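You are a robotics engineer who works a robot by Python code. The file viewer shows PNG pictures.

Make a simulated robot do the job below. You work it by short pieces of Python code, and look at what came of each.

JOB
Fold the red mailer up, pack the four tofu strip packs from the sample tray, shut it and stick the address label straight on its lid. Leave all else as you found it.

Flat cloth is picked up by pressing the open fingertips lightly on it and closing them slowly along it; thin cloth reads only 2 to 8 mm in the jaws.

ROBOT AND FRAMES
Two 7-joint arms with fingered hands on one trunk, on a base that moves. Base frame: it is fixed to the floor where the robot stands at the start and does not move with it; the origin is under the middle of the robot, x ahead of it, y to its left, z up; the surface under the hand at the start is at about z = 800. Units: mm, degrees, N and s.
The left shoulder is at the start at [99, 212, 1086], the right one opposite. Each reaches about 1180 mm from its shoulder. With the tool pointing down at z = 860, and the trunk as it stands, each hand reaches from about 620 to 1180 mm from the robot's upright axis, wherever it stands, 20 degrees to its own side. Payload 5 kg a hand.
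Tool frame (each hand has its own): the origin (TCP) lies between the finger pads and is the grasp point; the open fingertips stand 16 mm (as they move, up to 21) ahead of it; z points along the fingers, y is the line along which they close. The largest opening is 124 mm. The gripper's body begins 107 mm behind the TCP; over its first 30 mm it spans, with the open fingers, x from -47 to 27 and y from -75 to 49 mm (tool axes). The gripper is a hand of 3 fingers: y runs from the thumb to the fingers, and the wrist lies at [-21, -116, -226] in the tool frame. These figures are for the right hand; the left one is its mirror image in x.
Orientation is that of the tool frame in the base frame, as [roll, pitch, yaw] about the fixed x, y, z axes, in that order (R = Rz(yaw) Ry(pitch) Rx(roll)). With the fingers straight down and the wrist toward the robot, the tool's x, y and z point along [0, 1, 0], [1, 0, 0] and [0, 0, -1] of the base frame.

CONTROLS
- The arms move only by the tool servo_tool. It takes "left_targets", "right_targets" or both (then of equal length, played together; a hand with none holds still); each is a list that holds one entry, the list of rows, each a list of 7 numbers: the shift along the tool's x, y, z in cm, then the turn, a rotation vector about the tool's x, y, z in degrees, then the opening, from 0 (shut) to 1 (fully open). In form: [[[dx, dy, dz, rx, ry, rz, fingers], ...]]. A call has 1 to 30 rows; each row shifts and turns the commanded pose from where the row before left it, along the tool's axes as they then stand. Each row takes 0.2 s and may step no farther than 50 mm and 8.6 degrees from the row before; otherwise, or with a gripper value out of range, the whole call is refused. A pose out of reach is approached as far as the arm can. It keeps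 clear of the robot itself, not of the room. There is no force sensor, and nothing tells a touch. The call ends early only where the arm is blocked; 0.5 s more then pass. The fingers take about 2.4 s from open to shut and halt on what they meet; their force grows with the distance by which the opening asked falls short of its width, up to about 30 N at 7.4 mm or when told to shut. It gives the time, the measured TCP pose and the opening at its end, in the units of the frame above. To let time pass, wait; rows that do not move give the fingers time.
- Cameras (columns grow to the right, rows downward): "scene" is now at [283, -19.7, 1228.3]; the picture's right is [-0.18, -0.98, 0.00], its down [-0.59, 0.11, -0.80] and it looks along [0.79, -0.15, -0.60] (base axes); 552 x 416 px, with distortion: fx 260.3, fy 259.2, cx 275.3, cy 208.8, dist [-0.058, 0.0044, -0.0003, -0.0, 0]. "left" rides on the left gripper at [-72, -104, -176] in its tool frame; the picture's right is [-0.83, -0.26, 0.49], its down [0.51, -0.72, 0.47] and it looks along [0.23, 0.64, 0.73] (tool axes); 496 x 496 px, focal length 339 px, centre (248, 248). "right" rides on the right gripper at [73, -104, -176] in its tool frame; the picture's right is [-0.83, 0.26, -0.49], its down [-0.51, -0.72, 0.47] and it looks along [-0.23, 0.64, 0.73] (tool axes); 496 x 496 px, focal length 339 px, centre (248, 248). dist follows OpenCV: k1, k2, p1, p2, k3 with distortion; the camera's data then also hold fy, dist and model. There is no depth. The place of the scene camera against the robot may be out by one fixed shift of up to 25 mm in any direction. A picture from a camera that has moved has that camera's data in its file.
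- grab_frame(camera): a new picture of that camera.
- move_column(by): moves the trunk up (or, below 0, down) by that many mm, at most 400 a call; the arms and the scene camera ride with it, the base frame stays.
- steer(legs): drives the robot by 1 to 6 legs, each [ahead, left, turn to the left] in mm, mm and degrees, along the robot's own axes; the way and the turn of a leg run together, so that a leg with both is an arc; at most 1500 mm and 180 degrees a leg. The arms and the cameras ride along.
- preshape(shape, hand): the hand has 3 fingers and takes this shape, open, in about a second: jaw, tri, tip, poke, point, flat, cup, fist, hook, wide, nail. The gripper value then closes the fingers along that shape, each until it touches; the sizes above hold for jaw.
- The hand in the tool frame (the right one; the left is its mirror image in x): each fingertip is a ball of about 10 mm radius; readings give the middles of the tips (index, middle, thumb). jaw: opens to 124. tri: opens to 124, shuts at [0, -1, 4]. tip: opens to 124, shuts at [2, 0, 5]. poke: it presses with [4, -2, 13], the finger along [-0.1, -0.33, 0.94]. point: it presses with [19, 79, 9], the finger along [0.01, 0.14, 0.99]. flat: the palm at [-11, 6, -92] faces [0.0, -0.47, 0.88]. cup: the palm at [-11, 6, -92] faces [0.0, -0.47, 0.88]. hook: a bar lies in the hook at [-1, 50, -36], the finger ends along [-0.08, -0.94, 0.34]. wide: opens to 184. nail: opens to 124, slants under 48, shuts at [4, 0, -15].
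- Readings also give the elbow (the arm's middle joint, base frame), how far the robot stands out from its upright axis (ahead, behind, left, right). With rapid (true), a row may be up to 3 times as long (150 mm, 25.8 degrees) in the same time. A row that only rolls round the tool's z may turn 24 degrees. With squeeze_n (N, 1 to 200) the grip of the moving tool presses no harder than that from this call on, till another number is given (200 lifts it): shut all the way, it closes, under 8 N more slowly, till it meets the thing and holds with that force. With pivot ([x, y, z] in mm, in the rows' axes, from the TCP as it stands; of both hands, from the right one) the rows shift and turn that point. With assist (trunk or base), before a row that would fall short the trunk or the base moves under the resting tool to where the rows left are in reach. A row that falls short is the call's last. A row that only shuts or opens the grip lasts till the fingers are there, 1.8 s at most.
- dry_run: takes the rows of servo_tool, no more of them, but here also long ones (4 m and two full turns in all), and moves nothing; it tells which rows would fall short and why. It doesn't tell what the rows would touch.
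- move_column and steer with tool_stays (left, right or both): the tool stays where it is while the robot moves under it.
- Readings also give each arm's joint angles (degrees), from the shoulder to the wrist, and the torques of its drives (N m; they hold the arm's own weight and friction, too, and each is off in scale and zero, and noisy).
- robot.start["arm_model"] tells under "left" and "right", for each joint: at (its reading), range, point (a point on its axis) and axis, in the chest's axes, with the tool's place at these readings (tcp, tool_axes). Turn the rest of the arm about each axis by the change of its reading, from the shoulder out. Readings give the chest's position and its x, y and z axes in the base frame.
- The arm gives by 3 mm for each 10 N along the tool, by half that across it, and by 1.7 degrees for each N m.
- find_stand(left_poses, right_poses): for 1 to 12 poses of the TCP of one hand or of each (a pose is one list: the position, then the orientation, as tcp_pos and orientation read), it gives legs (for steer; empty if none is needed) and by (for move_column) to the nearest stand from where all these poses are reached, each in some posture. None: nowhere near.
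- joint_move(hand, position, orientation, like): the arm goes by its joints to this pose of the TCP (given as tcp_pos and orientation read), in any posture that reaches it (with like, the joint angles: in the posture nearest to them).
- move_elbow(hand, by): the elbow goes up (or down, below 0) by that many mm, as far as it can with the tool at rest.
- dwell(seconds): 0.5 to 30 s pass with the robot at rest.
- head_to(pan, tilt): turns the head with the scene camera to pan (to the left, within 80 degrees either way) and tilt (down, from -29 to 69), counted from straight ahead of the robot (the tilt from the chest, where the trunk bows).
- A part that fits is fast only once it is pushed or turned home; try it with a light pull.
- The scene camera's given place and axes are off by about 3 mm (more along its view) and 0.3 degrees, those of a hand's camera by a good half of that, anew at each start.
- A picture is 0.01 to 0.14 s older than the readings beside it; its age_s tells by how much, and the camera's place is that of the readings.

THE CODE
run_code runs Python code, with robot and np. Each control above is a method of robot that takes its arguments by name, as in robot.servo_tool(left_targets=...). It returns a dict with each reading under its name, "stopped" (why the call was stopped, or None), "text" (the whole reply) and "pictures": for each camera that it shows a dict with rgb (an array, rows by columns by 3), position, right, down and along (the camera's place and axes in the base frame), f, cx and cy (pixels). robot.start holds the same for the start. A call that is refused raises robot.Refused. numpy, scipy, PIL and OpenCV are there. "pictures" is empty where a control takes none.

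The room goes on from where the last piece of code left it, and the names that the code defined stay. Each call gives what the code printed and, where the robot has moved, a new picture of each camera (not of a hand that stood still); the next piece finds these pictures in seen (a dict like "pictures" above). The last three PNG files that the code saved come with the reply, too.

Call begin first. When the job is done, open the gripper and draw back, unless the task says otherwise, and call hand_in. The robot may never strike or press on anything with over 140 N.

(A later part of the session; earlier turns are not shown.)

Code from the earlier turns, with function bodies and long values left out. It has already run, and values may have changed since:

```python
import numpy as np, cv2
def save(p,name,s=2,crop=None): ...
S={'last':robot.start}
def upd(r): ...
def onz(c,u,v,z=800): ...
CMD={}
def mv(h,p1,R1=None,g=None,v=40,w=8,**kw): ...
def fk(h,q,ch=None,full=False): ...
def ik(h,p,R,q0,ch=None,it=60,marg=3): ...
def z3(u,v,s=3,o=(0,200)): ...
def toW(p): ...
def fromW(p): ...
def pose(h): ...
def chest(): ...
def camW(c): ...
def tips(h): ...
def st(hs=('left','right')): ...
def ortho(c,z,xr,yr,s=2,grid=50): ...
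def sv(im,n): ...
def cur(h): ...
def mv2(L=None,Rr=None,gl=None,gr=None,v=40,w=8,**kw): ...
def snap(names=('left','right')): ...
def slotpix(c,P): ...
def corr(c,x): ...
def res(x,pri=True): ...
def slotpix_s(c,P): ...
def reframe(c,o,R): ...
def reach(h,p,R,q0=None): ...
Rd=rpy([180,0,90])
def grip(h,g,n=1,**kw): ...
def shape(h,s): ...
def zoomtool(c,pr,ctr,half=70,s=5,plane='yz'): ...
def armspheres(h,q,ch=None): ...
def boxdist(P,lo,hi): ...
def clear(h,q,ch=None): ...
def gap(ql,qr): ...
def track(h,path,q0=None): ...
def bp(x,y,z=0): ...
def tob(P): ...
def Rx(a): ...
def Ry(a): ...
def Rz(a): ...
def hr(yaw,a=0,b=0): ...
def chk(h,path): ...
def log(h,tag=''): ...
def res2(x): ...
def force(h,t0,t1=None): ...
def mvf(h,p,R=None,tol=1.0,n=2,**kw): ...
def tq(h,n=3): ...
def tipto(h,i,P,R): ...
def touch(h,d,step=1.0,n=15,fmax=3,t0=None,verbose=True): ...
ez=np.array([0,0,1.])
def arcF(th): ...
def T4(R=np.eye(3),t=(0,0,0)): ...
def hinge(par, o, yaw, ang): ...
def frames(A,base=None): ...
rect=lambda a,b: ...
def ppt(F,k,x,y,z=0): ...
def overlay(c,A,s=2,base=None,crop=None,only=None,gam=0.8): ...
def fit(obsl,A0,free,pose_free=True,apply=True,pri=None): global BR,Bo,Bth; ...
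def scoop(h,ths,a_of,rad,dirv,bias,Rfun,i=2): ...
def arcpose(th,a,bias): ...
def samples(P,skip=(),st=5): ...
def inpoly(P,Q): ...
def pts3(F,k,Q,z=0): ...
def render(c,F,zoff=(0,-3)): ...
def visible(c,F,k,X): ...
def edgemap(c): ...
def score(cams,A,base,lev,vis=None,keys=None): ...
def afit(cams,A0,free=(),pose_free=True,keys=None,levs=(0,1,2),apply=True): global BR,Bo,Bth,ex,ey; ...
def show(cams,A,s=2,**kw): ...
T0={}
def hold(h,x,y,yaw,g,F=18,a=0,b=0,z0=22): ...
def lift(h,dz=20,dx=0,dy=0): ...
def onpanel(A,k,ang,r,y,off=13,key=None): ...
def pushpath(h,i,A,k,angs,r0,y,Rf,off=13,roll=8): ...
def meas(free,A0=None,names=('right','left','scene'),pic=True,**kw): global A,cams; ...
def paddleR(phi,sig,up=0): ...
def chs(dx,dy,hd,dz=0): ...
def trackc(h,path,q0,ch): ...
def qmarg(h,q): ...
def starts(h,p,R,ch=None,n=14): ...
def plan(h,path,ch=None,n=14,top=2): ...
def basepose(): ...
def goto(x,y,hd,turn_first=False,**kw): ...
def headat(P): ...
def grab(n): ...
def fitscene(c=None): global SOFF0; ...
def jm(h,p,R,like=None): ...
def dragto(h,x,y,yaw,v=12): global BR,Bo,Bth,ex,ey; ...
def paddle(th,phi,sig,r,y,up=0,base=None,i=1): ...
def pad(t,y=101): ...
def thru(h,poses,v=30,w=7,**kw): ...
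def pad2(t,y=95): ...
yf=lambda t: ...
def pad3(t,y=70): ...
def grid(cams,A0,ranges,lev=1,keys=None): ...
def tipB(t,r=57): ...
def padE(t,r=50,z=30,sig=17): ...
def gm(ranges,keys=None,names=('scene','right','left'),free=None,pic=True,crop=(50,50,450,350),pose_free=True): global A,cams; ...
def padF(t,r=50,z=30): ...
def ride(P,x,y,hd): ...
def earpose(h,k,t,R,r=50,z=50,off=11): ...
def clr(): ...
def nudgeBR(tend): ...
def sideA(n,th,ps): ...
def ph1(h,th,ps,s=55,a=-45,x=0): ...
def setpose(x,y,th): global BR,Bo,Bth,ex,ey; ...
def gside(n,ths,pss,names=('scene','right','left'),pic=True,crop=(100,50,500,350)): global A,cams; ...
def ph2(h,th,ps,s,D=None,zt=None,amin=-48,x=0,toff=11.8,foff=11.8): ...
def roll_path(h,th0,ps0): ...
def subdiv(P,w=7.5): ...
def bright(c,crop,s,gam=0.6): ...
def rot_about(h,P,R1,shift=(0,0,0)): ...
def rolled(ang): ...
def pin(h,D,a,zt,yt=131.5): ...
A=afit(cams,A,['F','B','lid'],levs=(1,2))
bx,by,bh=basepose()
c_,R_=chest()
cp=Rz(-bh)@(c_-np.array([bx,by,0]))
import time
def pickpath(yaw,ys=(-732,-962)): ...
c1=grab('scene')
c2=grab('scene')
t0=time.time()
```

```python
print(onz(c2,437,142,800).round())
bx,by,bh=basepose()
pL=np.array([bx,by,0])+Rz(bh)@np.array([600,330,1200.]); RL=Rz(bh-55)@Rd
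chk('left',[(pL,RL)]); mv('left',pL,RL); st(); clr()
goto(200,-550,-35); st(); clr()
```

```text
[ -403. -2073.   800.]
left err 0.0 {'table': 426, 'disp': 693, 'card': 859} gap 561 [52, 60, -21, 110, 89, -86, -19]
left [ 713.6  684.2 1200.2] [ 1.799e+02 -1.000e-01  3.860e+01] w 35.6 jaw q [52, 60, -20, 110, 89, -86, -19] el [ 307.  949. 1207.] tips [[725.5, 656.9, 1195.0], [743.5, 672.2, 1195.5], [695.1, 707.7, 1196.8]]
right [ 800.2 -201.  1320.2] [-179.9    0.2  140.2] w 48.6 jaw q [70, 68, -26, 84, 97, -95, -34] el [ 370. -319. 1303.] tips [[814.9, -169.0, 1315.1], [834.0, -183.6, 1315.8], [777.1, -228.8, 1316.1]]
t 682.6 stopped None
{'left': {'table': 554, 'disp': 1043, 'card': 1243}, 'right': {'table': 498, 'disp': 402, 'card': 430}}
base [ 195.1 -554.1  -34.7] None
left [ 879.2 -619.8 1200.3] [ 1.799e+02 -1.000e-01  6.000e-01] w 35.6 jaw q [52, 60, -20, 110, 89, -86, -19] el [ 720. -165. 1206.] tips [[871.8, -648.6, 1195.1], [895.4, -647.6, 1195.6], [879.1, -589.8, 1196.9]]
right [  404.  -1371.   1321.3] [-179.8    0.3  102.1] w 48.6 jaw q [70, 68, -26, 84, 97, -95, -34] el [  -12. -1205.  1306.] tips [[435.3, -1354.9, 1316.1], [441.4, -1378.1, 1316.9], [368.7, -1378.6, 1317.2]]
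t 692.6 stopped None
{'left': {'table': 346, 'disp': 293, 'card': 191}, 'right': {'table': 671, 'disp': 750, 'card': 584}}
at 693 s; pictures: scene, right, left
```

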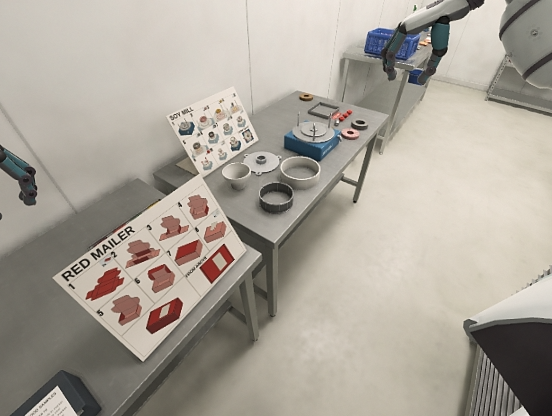

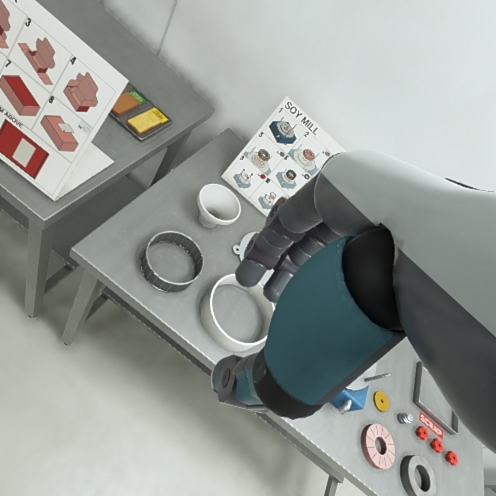

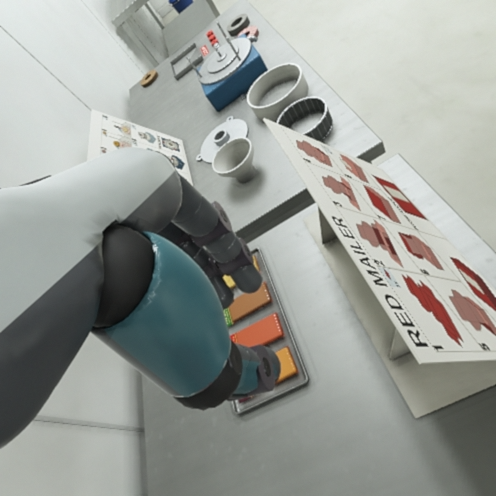

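```python
goto(315,-550,-35); clr()
upd(robot.move_elbow(hand='left',by=200)); CMD.clear(); st(('left',)); clr()
upd(robot.head_to(pan=35,tilt=68))
```

```text
base [ 317.2 -552.9  -34.5] None
{'left': {'table': 346, 'disp': 302, 'card': 254}, 'right': {'table': 640, 'disp': 675, 'card': 518}}
left [ 996.9 -614.2 1200.9] [ 1.799e+02 -1.000e-01  6.000e-01] w 35.6 jaw q [115, 75, -102, 111, 109, -58, -24] el [ 830.  -96. 1408.] tips [[989.5, -643.0, 1195.7], [1013.1, -642.1, 1196.2], [996.8, -584.2, 1197.5]]
t 698.1 stopped None
{'left': {'table': 445, 'disp': 420, 'card': 252}, 'right': {'table': 639, 'disp': 674, 'card': 518}}
at 700 s; pictures: scene, right, left
```

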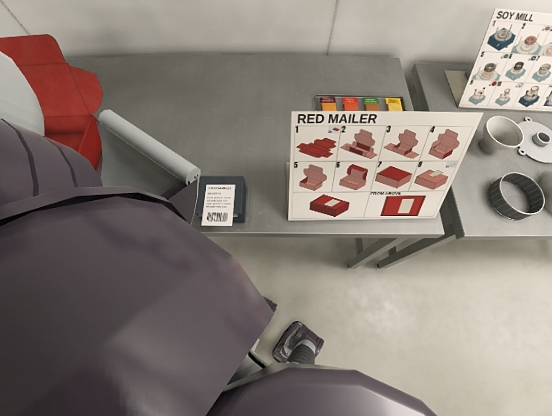

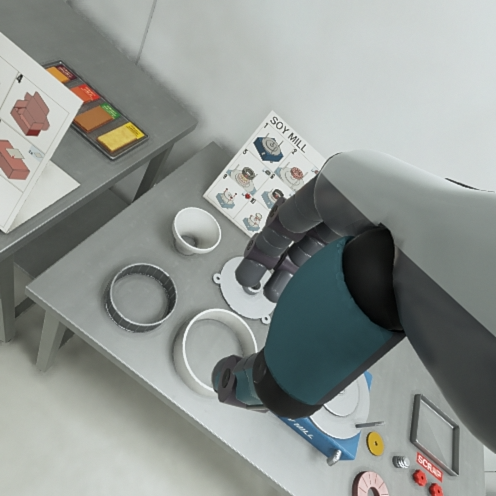

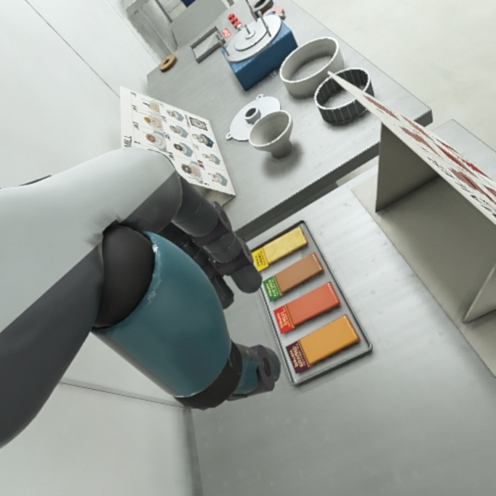

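```python
upd(robot.head_to(pan=18,tilt=52)); cs=grab('scene'); save(cs,'c.png',4,(150,100,400,300))
RP=Rz(-90)@Rd
v0=grab('left')
chk('left',[(np.array([1090,-680,1000.]),RP),(np.array([1090,-700,900.]),RP)])
mv('left',[1090,-680,1000],RP); clr(); v1=grab('left')
mv('left',[1095,-700,900],RP); clr(); v2=grab('left'); st(('left',))
save(v1,'a.png',2); save(v2,'b.png',2)
```

```text
left err 0.0 {'table': 146, 'disp': 304, 'card': 179} gap 556 [90, 56, -106, 83, 115, -35, -45]
{'left': {'table': 245, 'disp': 362, 'card': 211}, 'right': {'table': 640, 'disp': 675, 'card': 517}}
{'left': {'table': 143, 'disp': 308, 'card': 185}, 'right': {'table': 640, 'disp': 675, 'card': 517}}
left [1097.3 -701.8  897.9] [-1.799e+02  2.000e-01 -1.000e-01] w 35.6 jaw q [89, 55, -106, 81, 116, -36, -47] el [ 903. -246. 1306.] tips [[1089.5, -730.5, 892.7], [1113.1, -729.8, 893.0], [1097.5, -671.8, 894.7]]
t 705.3 stopped None
at 705 s; pictures: scene, left, c.png, a.png, b.png
```

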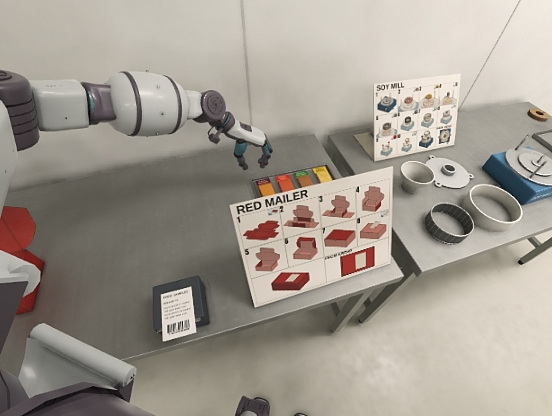

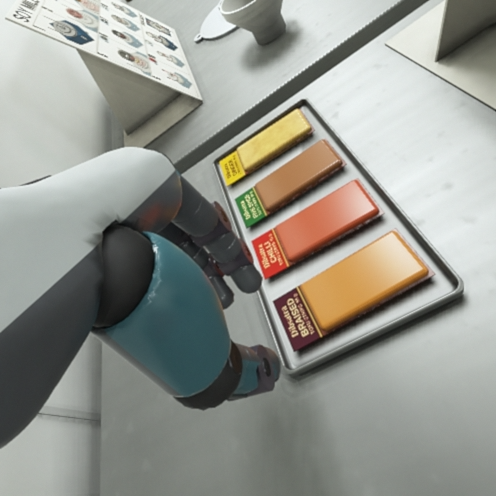

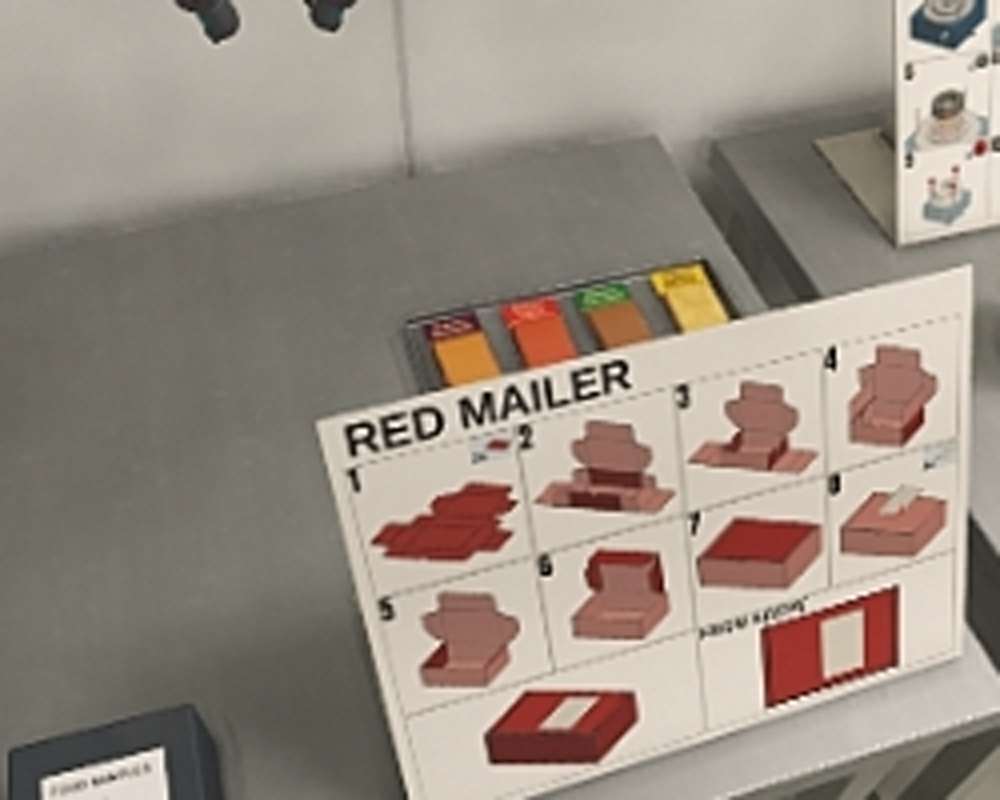

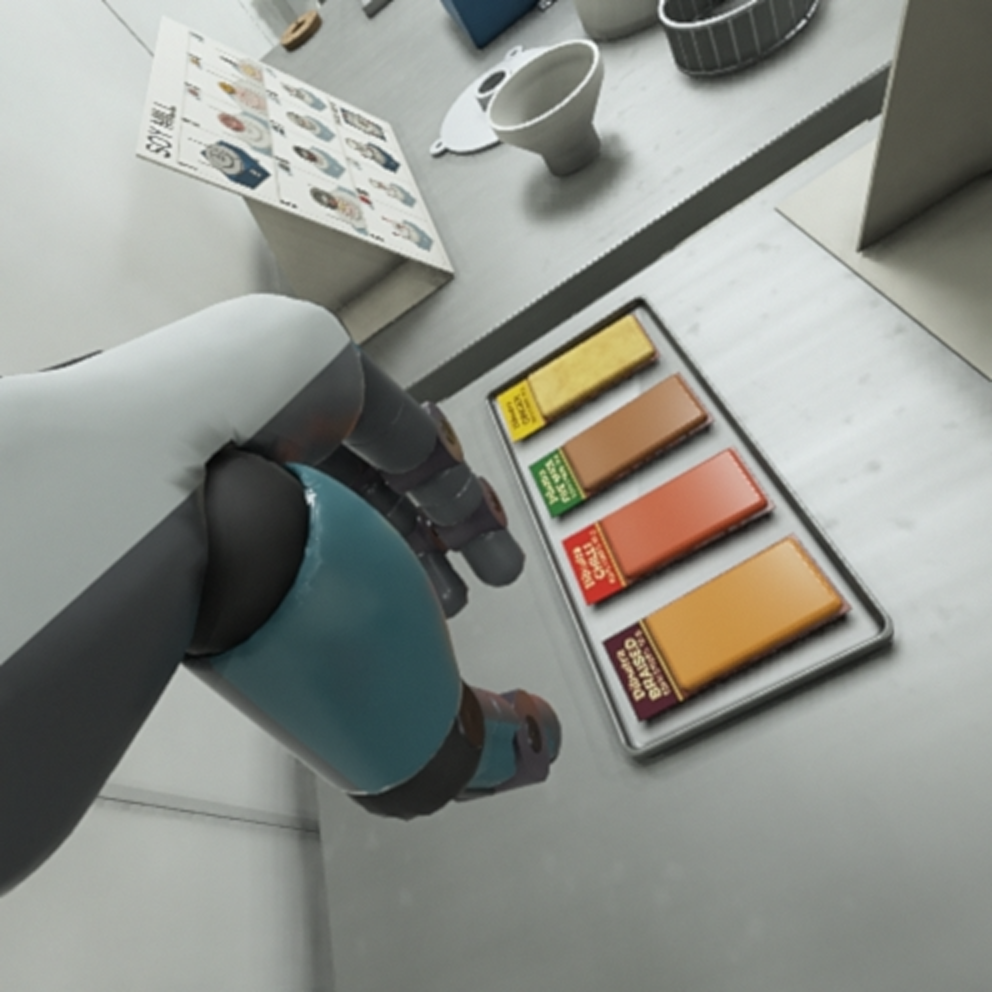

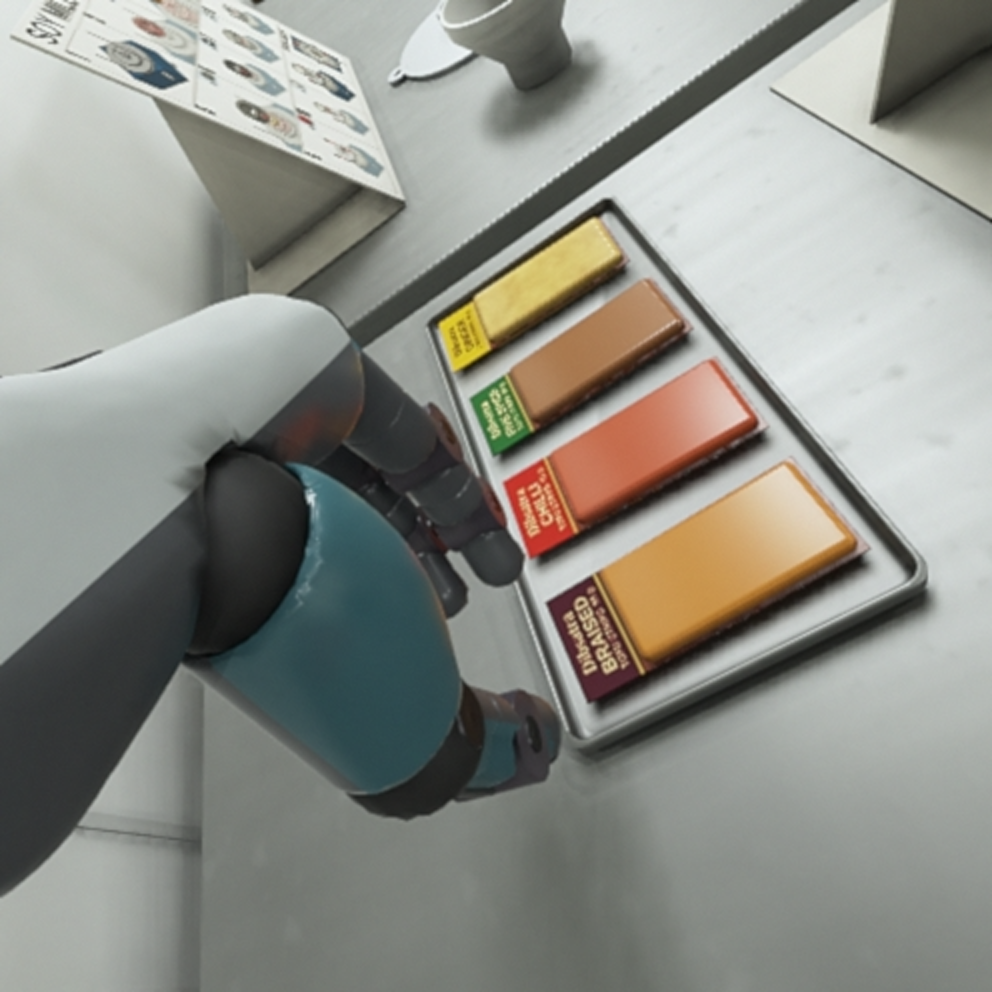

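```python
chk('left',[(np.array([1100,-880,900.]),RP)])
mv('left',[1100,-880,900],RP); clr(); v3=grab('left'); st(('left',))
sv(np.vstack([ortho(c,808.5,(955,1125),(-1020,-680),3.5,20) for c in (v2,v3)]),'a.png')
sv(np.vstack([ortho(c,815,(955,1125),(-1020,-680),3.5,20) for c in (v2,v3)]),'b.png')
save(v3,'c.png',4,(200,150,496,420))
```

```text
left err 0.0 {'table': 144, 'disp': 336, 'card': 186} gap 523 [89, 35, -105, 65, 117, -36, -41]
{'left': {'table': 144, 'disp': 352, 'card': 188}, 'right': {'table': 641, 'disp': 675, 'card': 518}}
left [1101.5 -882.   898. ] [-1.799e+02  2.000e-01 -1.000e-01] w 35.6 jaw q [89, 35, -105, 65, 117, -36, -41] el [ 918. -410. 1289.] tips [[1093.7, -910.7, 892.8], [1117.3, -910.0, 893.1], [1101.7, -852.0, 894.8]]
t 707.6 stopped None
at 708 s; pictures: scene, left, a.png, b.png, c.png
```

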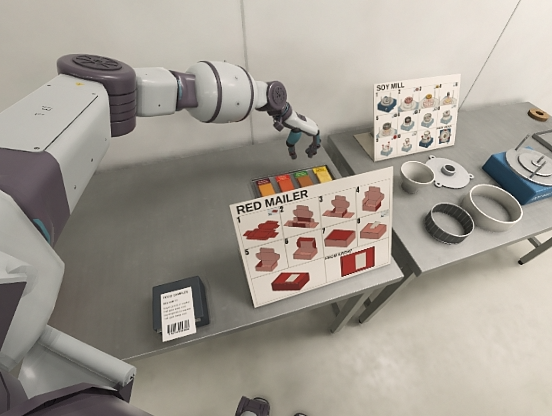

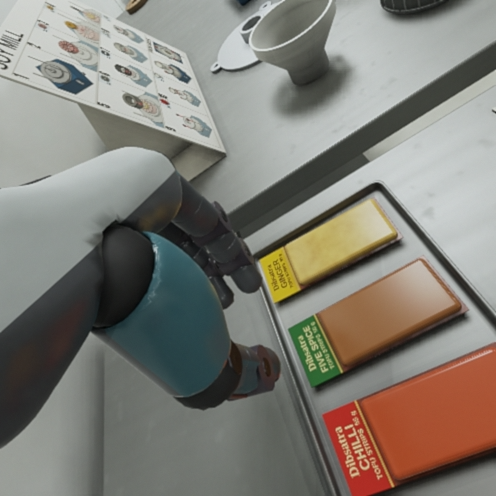

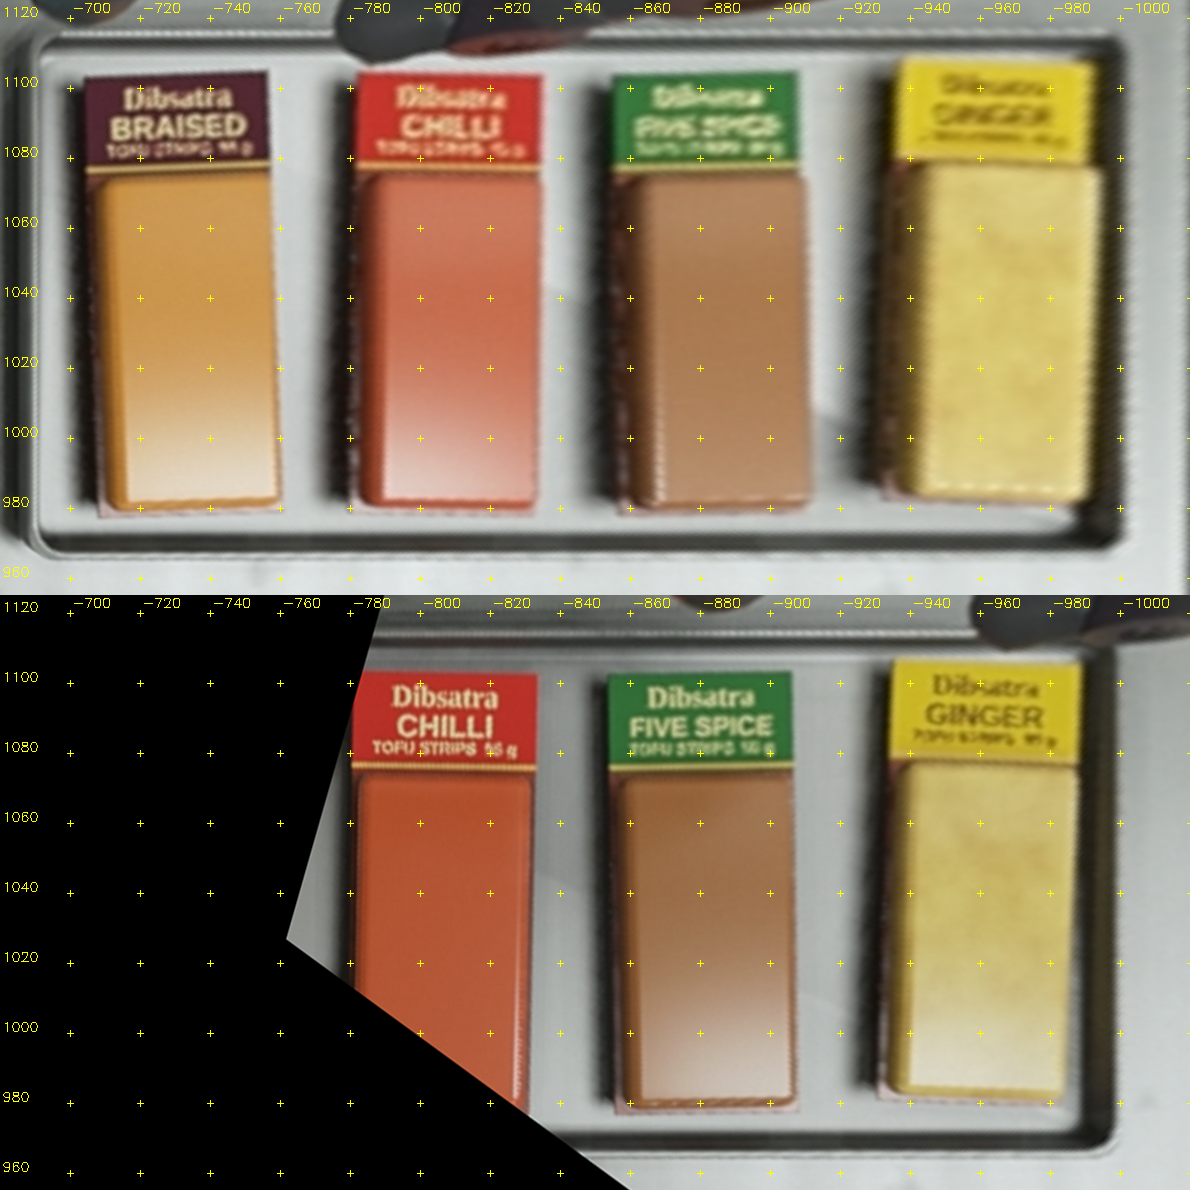

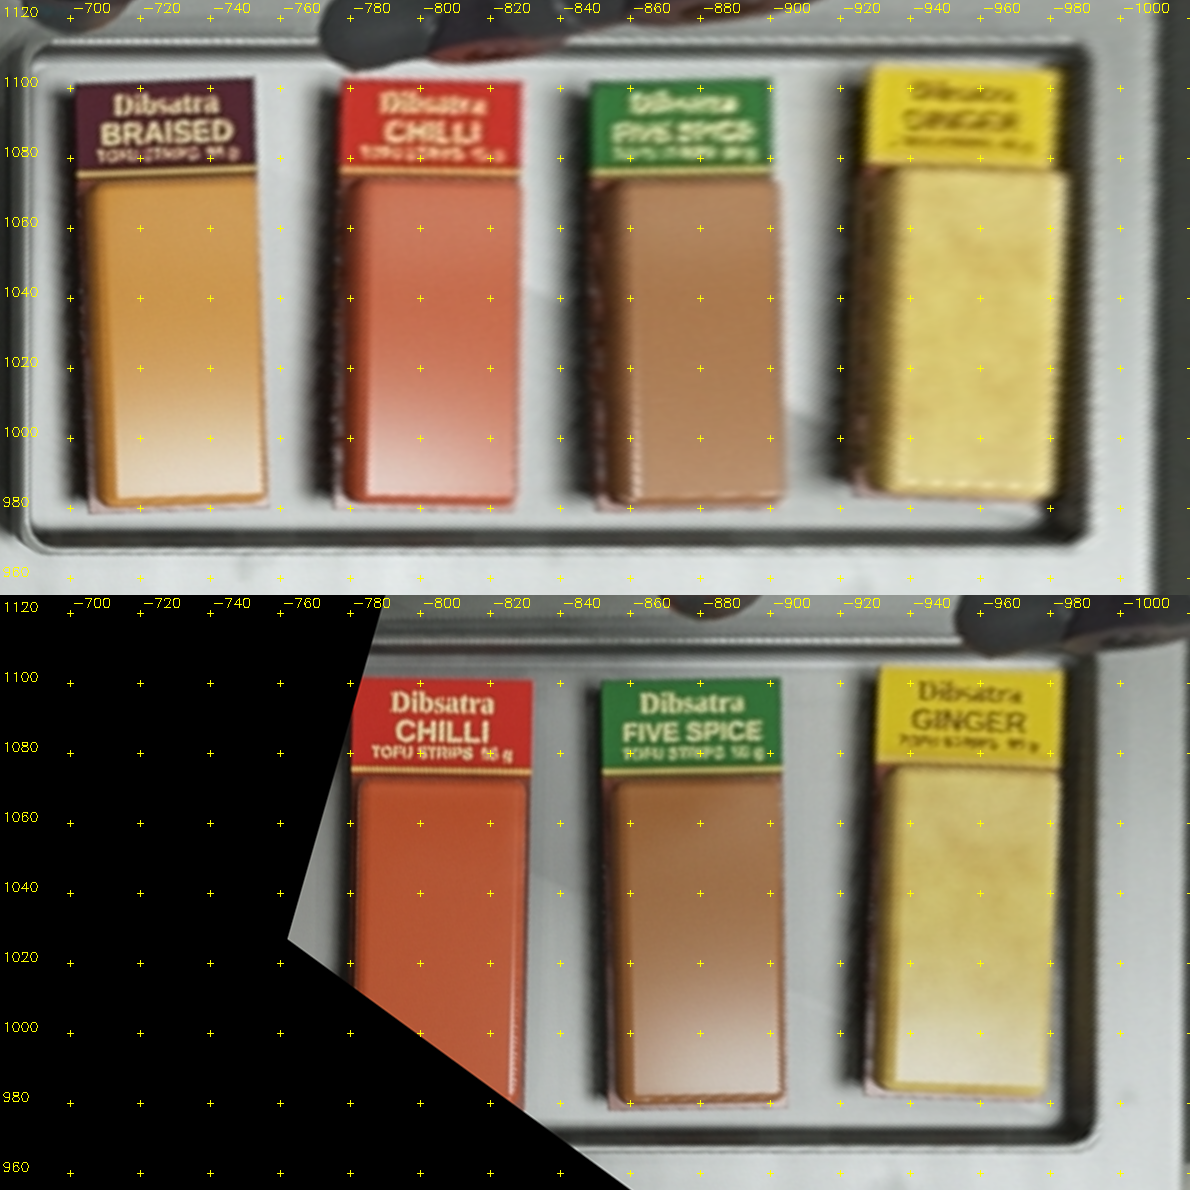

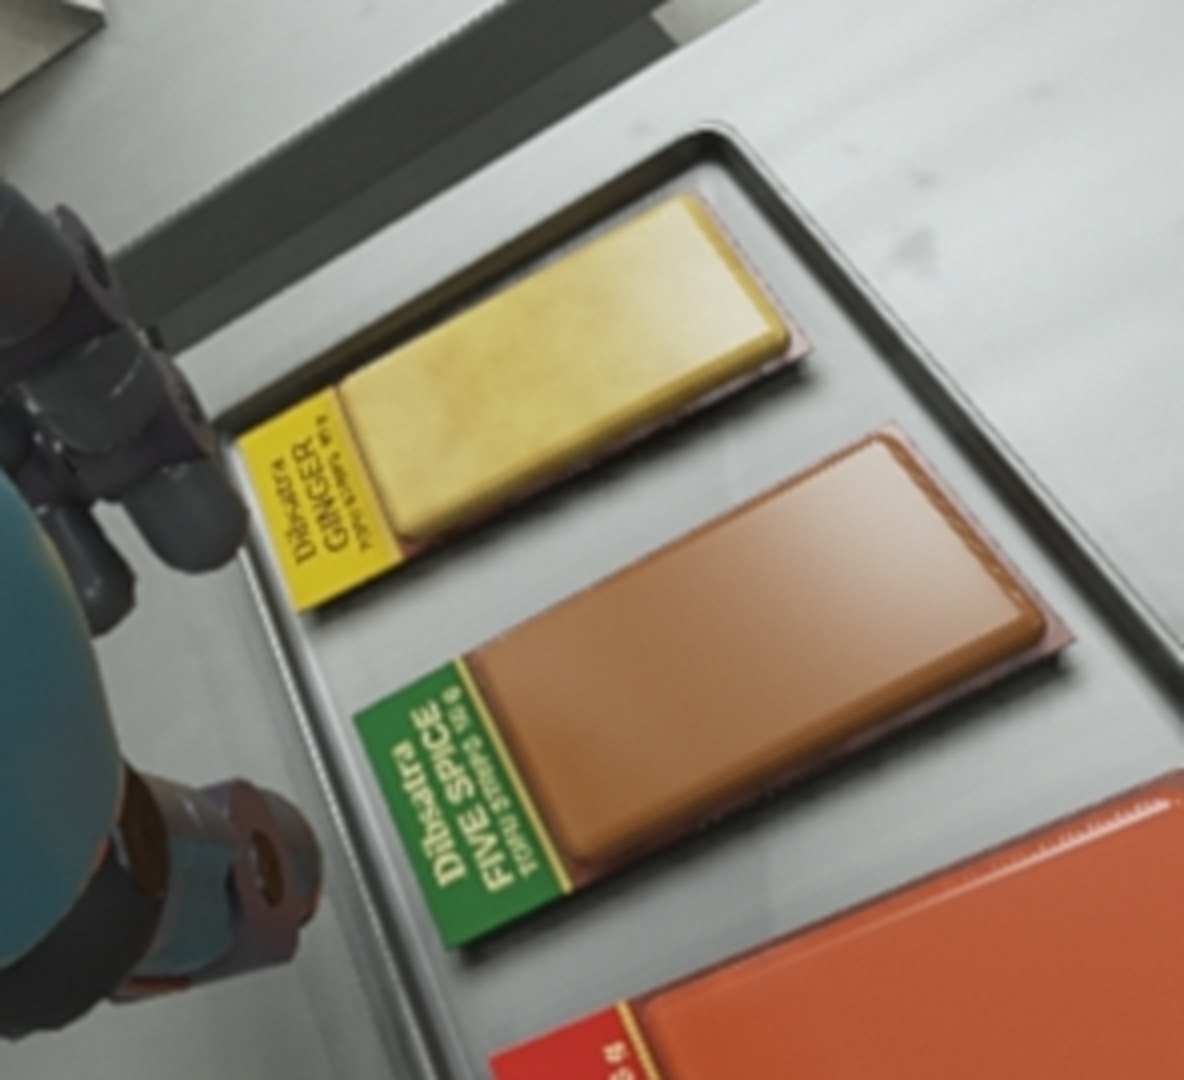

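```python
PKS={1:(1030,-732.5,2.0),2:(1030,-806.3,-1.0),3:(1030,-881.2,0.8),4:(1032,-959.5,-2.2)}
def over(k,z,dy=0): 
    x,y,t=PKS[k]; return np.array([x,y+dy,z]),Rz(t-90)@Rd
grip('left',0.45,3); upd(robot.dwell(seconds=0.5))
p,R=over(3,850,-1.3); mvf('left',p,R); print(tips('left').round(1)); 
p,R=over(3,834,-1.3); mvf('left',p,R,tol=0.8); print(tips('left').round(1)); clr()
c=grab('left'); save(c,'a.png',4,(170,180,400,440))
```

```text
[[1020.7 -920.8  845.6]
 [1045.3 -919.6  846. ]
 [1027.5 -843.2  847.1]]
[[1022.1 -922.2  829.1]
 [1046.7 -921.3  829.5]
 [1029.7 -844.7  830.2]]
{'left': {'table': 79, 'disp': 302, 'card': 103}, 'right': {'table': 640, 'disp': 674, 'card': 517}}
at 714 s; pictures: scene, left, a.png
```

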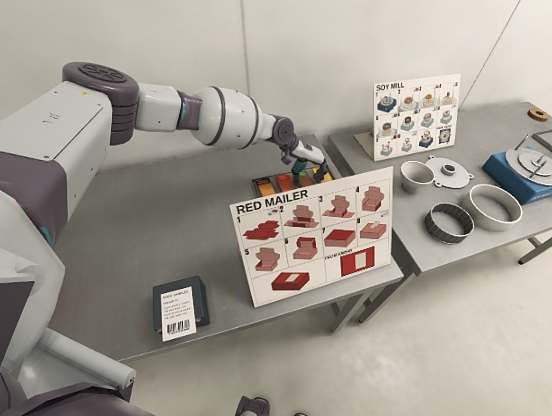

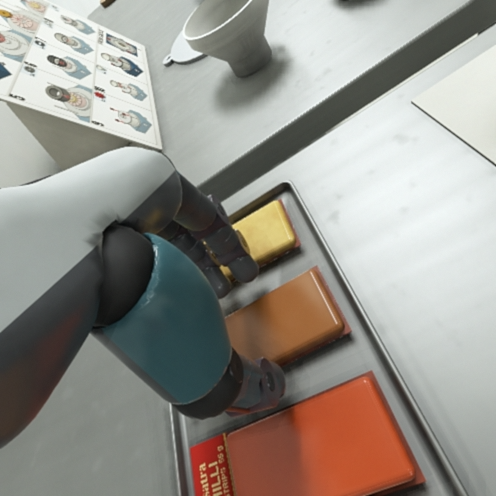

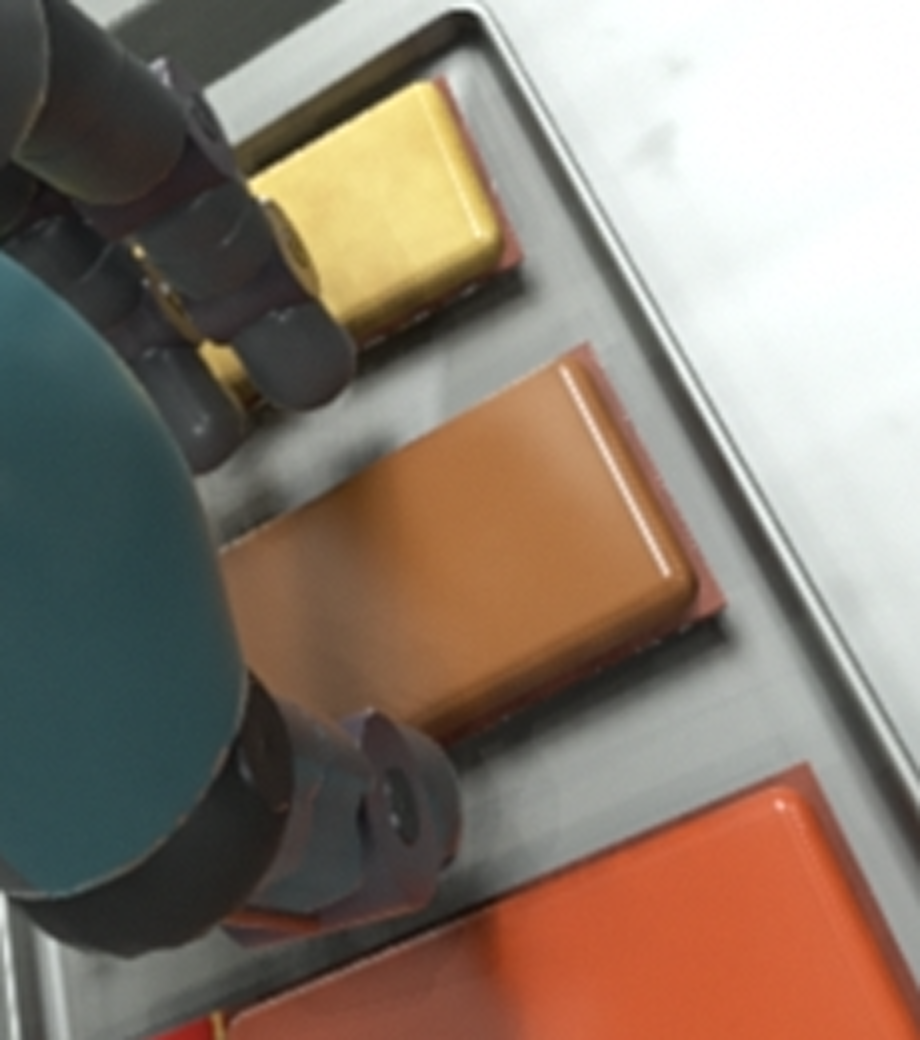

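```python
def down(h,step=2,n=10,fmax=3.5,t0=None,v=True):
    t0=np.array(S['last'][h+'_joint torques']) if t0 is None else t0
    for i in range(n):
        r=mv(h,cur(h)[0]-ez*step); F=force(h,t0)
        if v: print(i,'cmd',cur(h)[0].round(1),'tips',tips(h)[[0,2]].round(1).tolist(),'F',F.round(1))
        if F[2]>fmax or r['stopped']: return True
    return False
mv('left',cur('left')[0]+np.array([0,1.2,-3.]))
T0['left']=np.array(S['last']['left_joint torques'])
down('left',2,9,3.5,T0['left']); clr()
c=grab('left'); save(c,'a.png',4,(170,180,400,440))
```

```text
0 cmd [1030.  -881.3  829. ] tips [[1021.5, -920.9, 825.1], [1029.1, -843.4, 826.2]] F [ 0.3 -1.3 -0.3]
1 cmd [1030.  -881.3  827. ] tips [[1020.4, -922.1, 821.5], [1028.0, -844.6, 822.8]] F [ 0.2 -1.5 -1.5]
2 cmd [1030.  -881.3  825. ] tips [[1022.6, -921.5, 820.6], [1030.3, -844.1, 821.9]] F [-0.2 -0.1 -0.3]
3 cmd [1030.  -881.3  823. ] tips [[1021.2, -920.8, 815.7], [1028.8, -843.3, 817.0]] F [ 0.2 -1.2 -1.3]
4 cmd [1030.  -881.3  821. ] tips [[1021.8, -921.1, 816.2], [1029.4, -843.7, 817.3]] F [ 0.1 -1.9 -2.2]
5 cmd [1030.  -881.3  819. ] tips [[1020.2, -920.7, 815.6], [1027.5, -843.2, 816.5]] F [ 0.4 -1.5  2. ]
6 cmd [1030.  -881.3  817. ] tips [[1020.2, -919.6, 815.4], [1027.9, -843.5, 816.4]] F [1.5 0.3 6.1]
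{'left': {'table': 68, 'disp': 296, 'card': 100}, 'right': {'table': 641, 'disp': 675, 'card': 518}}
at 719 s; pictures: scene, left, a.png
```

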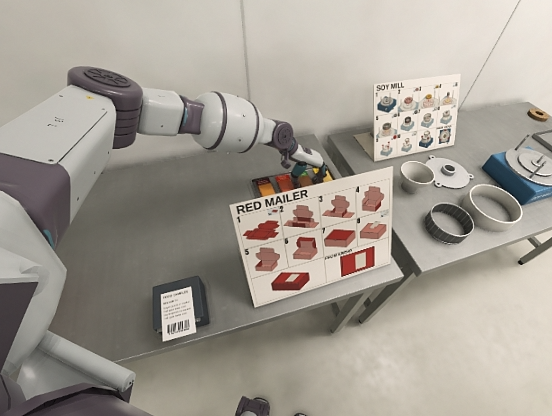

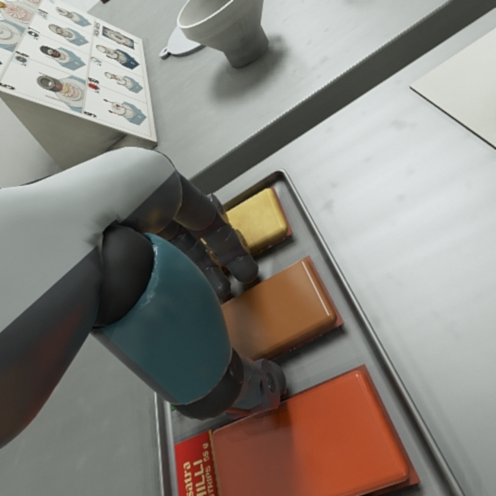

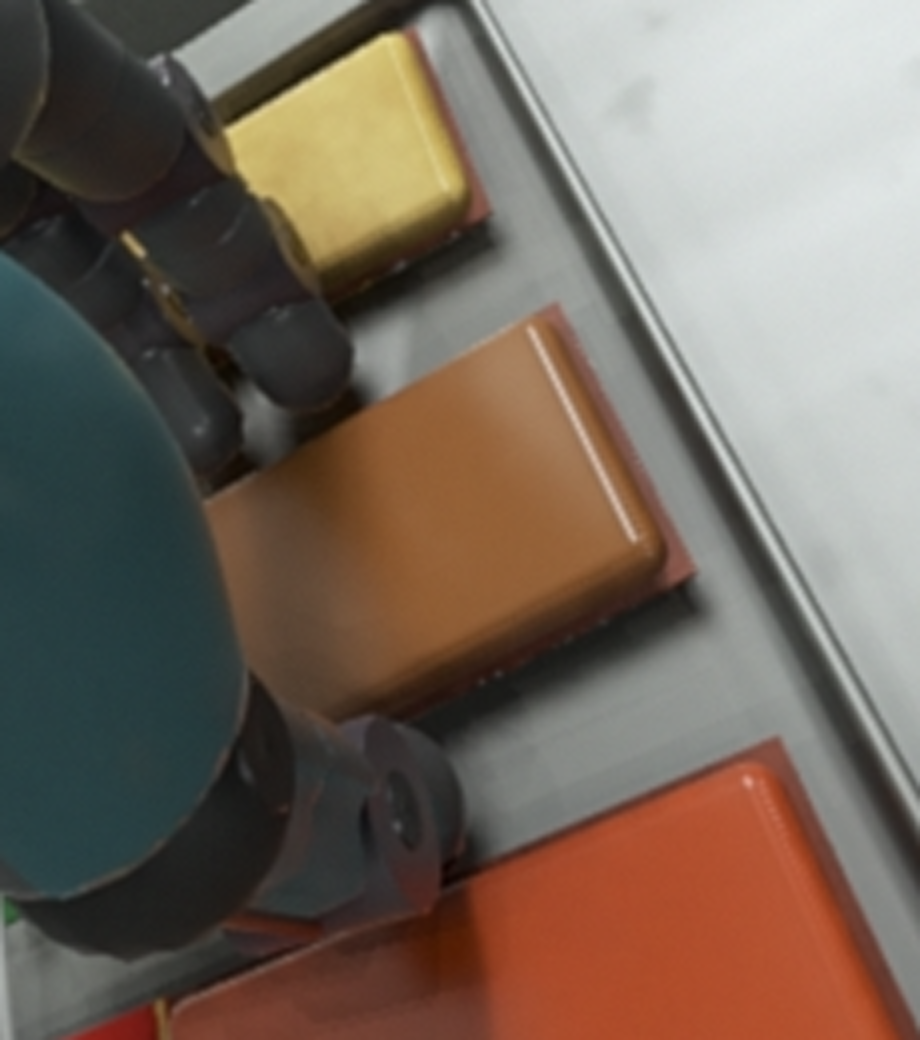

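```python
mv('left',cur('left')[0]+ez*3)
grip('left',0.0,1,squeeze_n=12); grip('left',0.0,2); print(S['last']['left_gripper_width'],tips('left').round(1))
mv('left',cur('left')[0]+ez*40,v=8); print(S['last']['left_gripper_width'],tips('left').round(1),force('left',T0['left']).round(1))
c=grab('left'); save(c,'a.png',3,(120,130,450,480))
```

```text
43.1 [[1019.4 -912.2  815.4]
 [1045.9 -912.6  816. ]
 [1028.3 -847.1  816.6]]
42.8 [[1019.9 -911.6  852.5]
 [1045.8 -911.6  852.8]
 [1028.8 -846.5  853.6]] [ 1.2 -0.3 -1.2]
at 722 s; pictures: scene, left, a.png
```

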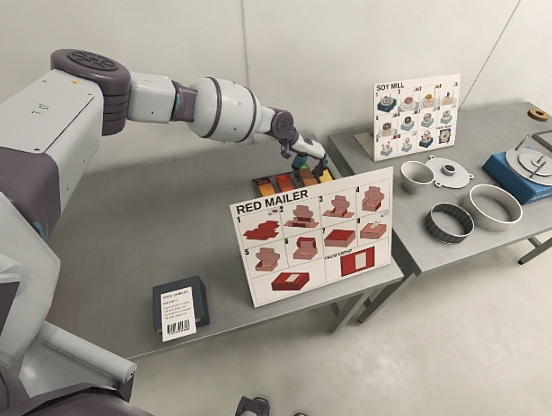

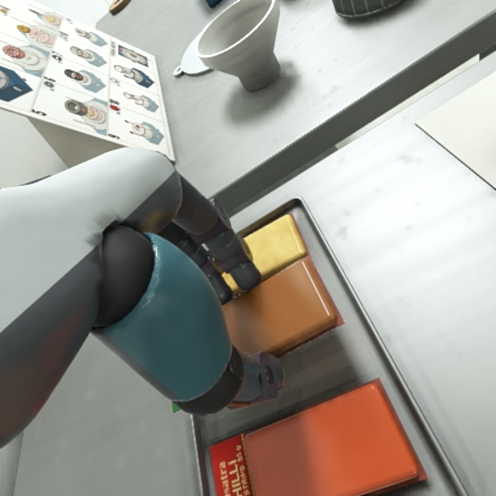

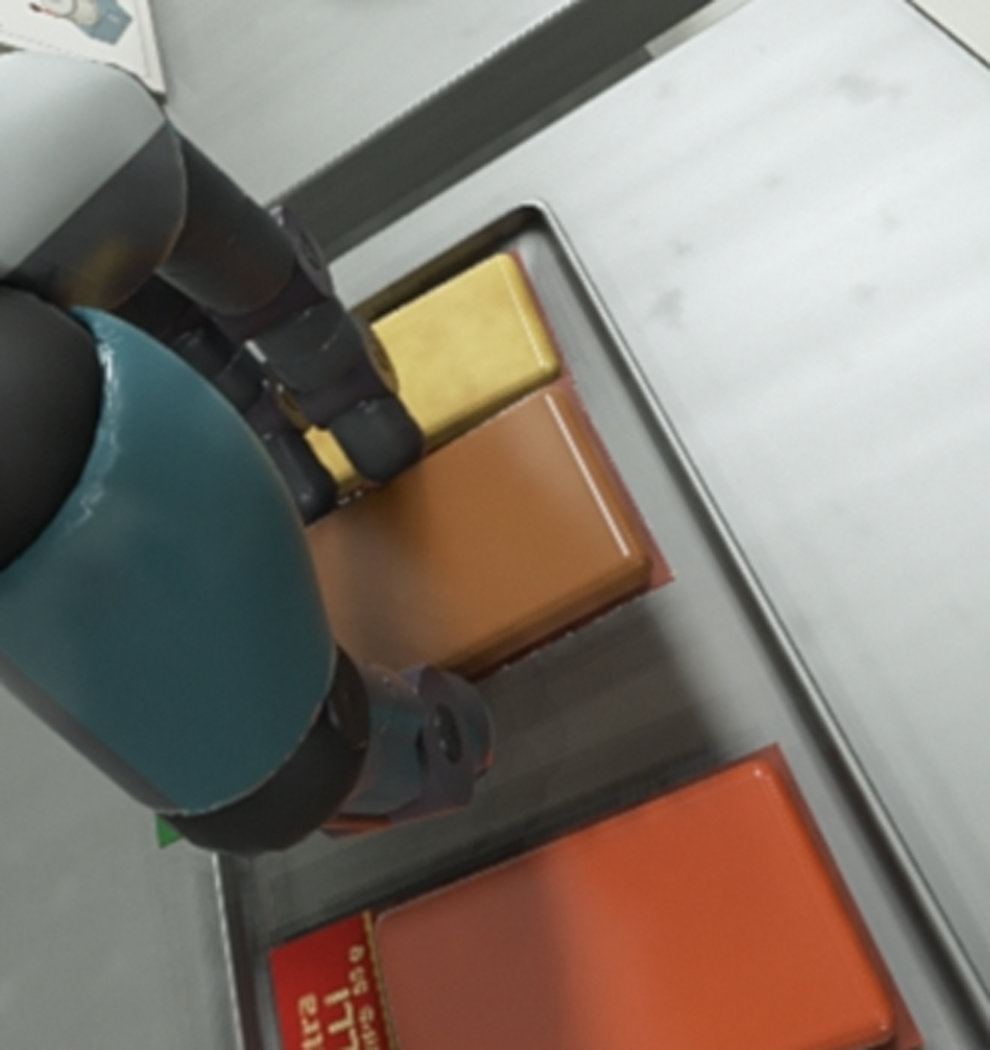

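```python
CARRY=(np.array([1020,-620,1130.]),RP)
def tocarry():
    p,R=cur('left'); path=[(np.array([p[0],p[1],930.]),R),(np.array([1030,-680,1020.]),RP),CARRY]
    chk('left',path); thru('left',path,v=30); clr()
qs,err,cl=trackc('left',[(np.array([900,130,1130.]),RP),(np.array([883,170,1000.]),RP),(np.array([883,170,818.]),RP),(np.array([883,90,818.]),RP)],S['last']['left_joint angles'],chs(190,200,-35)); print(err,cl,np.round(qs).astype(int).tolist())
tocarry(); goto(190,200,-35); st(); clr(); print(S['last']['left_gripper_width'])
headat([883,131,850])
```

```text
0.0 {'table': 64, 'disp': 384, 'card': 625} [[116, 73, -112, 106, 111, -50, -31], [107, 76, -117, 107, 109, -38, -37], [89, 67, -118, 95, 118, -22, -53], [91, 58, -121, 93, 114, -20, -44]]
left err 0.0 {'table': 140, 'disp': 337, 'card': 118} gap 529 [116, 73, -112, 107, 111, -49, -30]
{'left': {'table': 373, 'disp': 377, 'card': 226}, 'right': {'table': 640, 'disp': 674, 'card': 517}}
base [184.  207.1 -34.2] None
left [ 883.   138.2 1128.8] [-1.799e+02  0.000e+00  1.000e-01] w 42.4 jaw q [114, 73, -110, 107, 110, -50, -30] el [ 704.  644. 1403.] tips [[874.7, 108.3, 1123.4], [897.9, 107.6, 1124.1], [883.1, 173.1, 1124.9]]
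right [ 388.2 -610.1 1320.2] [-1.799e+02  1.000e-01  1.022e+02] w 48.6 jaw q [70, 68, -26, 84, 97, -95, -34] el [ -24. -443. 1308.] tips [[419.5, -593.9, 1315.1], [425.7, -617.2, 1315.8], [352.9, -617.7, 1316.1]]
t 731.6 stopped None
{'left': {'table': 374, 'disp': 536, 'card': 693}, 'right': {'table': 625, 'disp': 543, 'card': 495}}
42.4
at 733 s; pictures: scene, right, left
```

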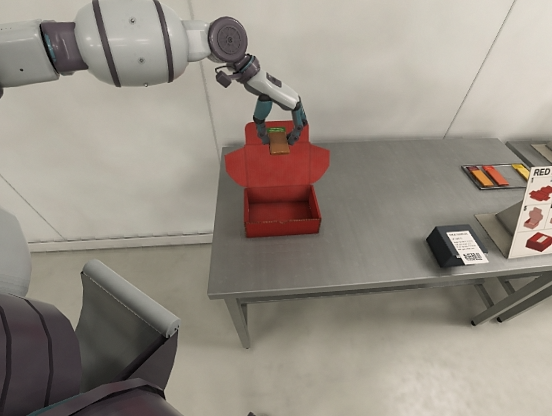

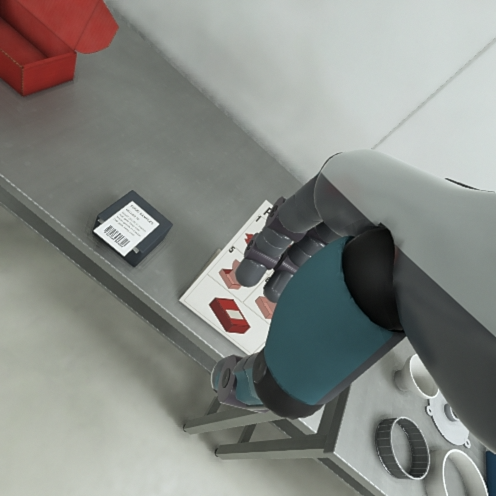

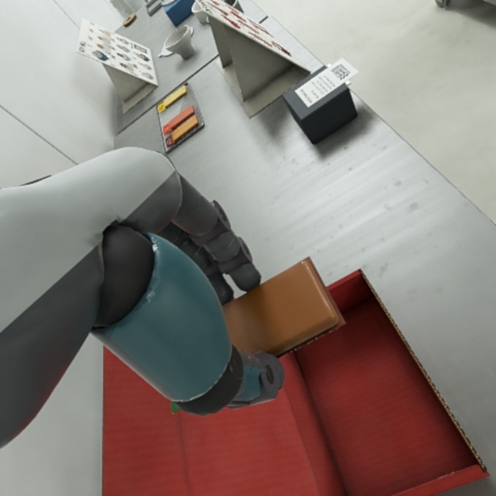

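```python
mv('left',bp(-10,-40,130),hr(-90))
cams=[grab(n) for n in ('scene','left')]; A=afit(cams,A,['B','lid'],levs=(1,2))
sv(np.hstack([overlay(cams[1],A,1.8),overlay(cams[0],A,1.8*496/200,crop=(180,80,380,280))[:893]]),'a.png')
mvf('left',bp(-6,-42,45),hr(-90)); print(tob(tips('left')).round(1))
c=grab('left'); sv(overlay(c,A,2),'b.png')
```

```text
shift [ 3.4  1.  -1.4] {'B': 75.8, 'lid': -13.2} score 1063
Bo [886.4 132.3 801.5] -0.7
[[-14.5 -48.3  39.6]
 [ 10.1 -45.4  41.7]
 [ -4.9 -36.   42. ]]
at 737 s; pictures: scene, left, a.png, b.png
```

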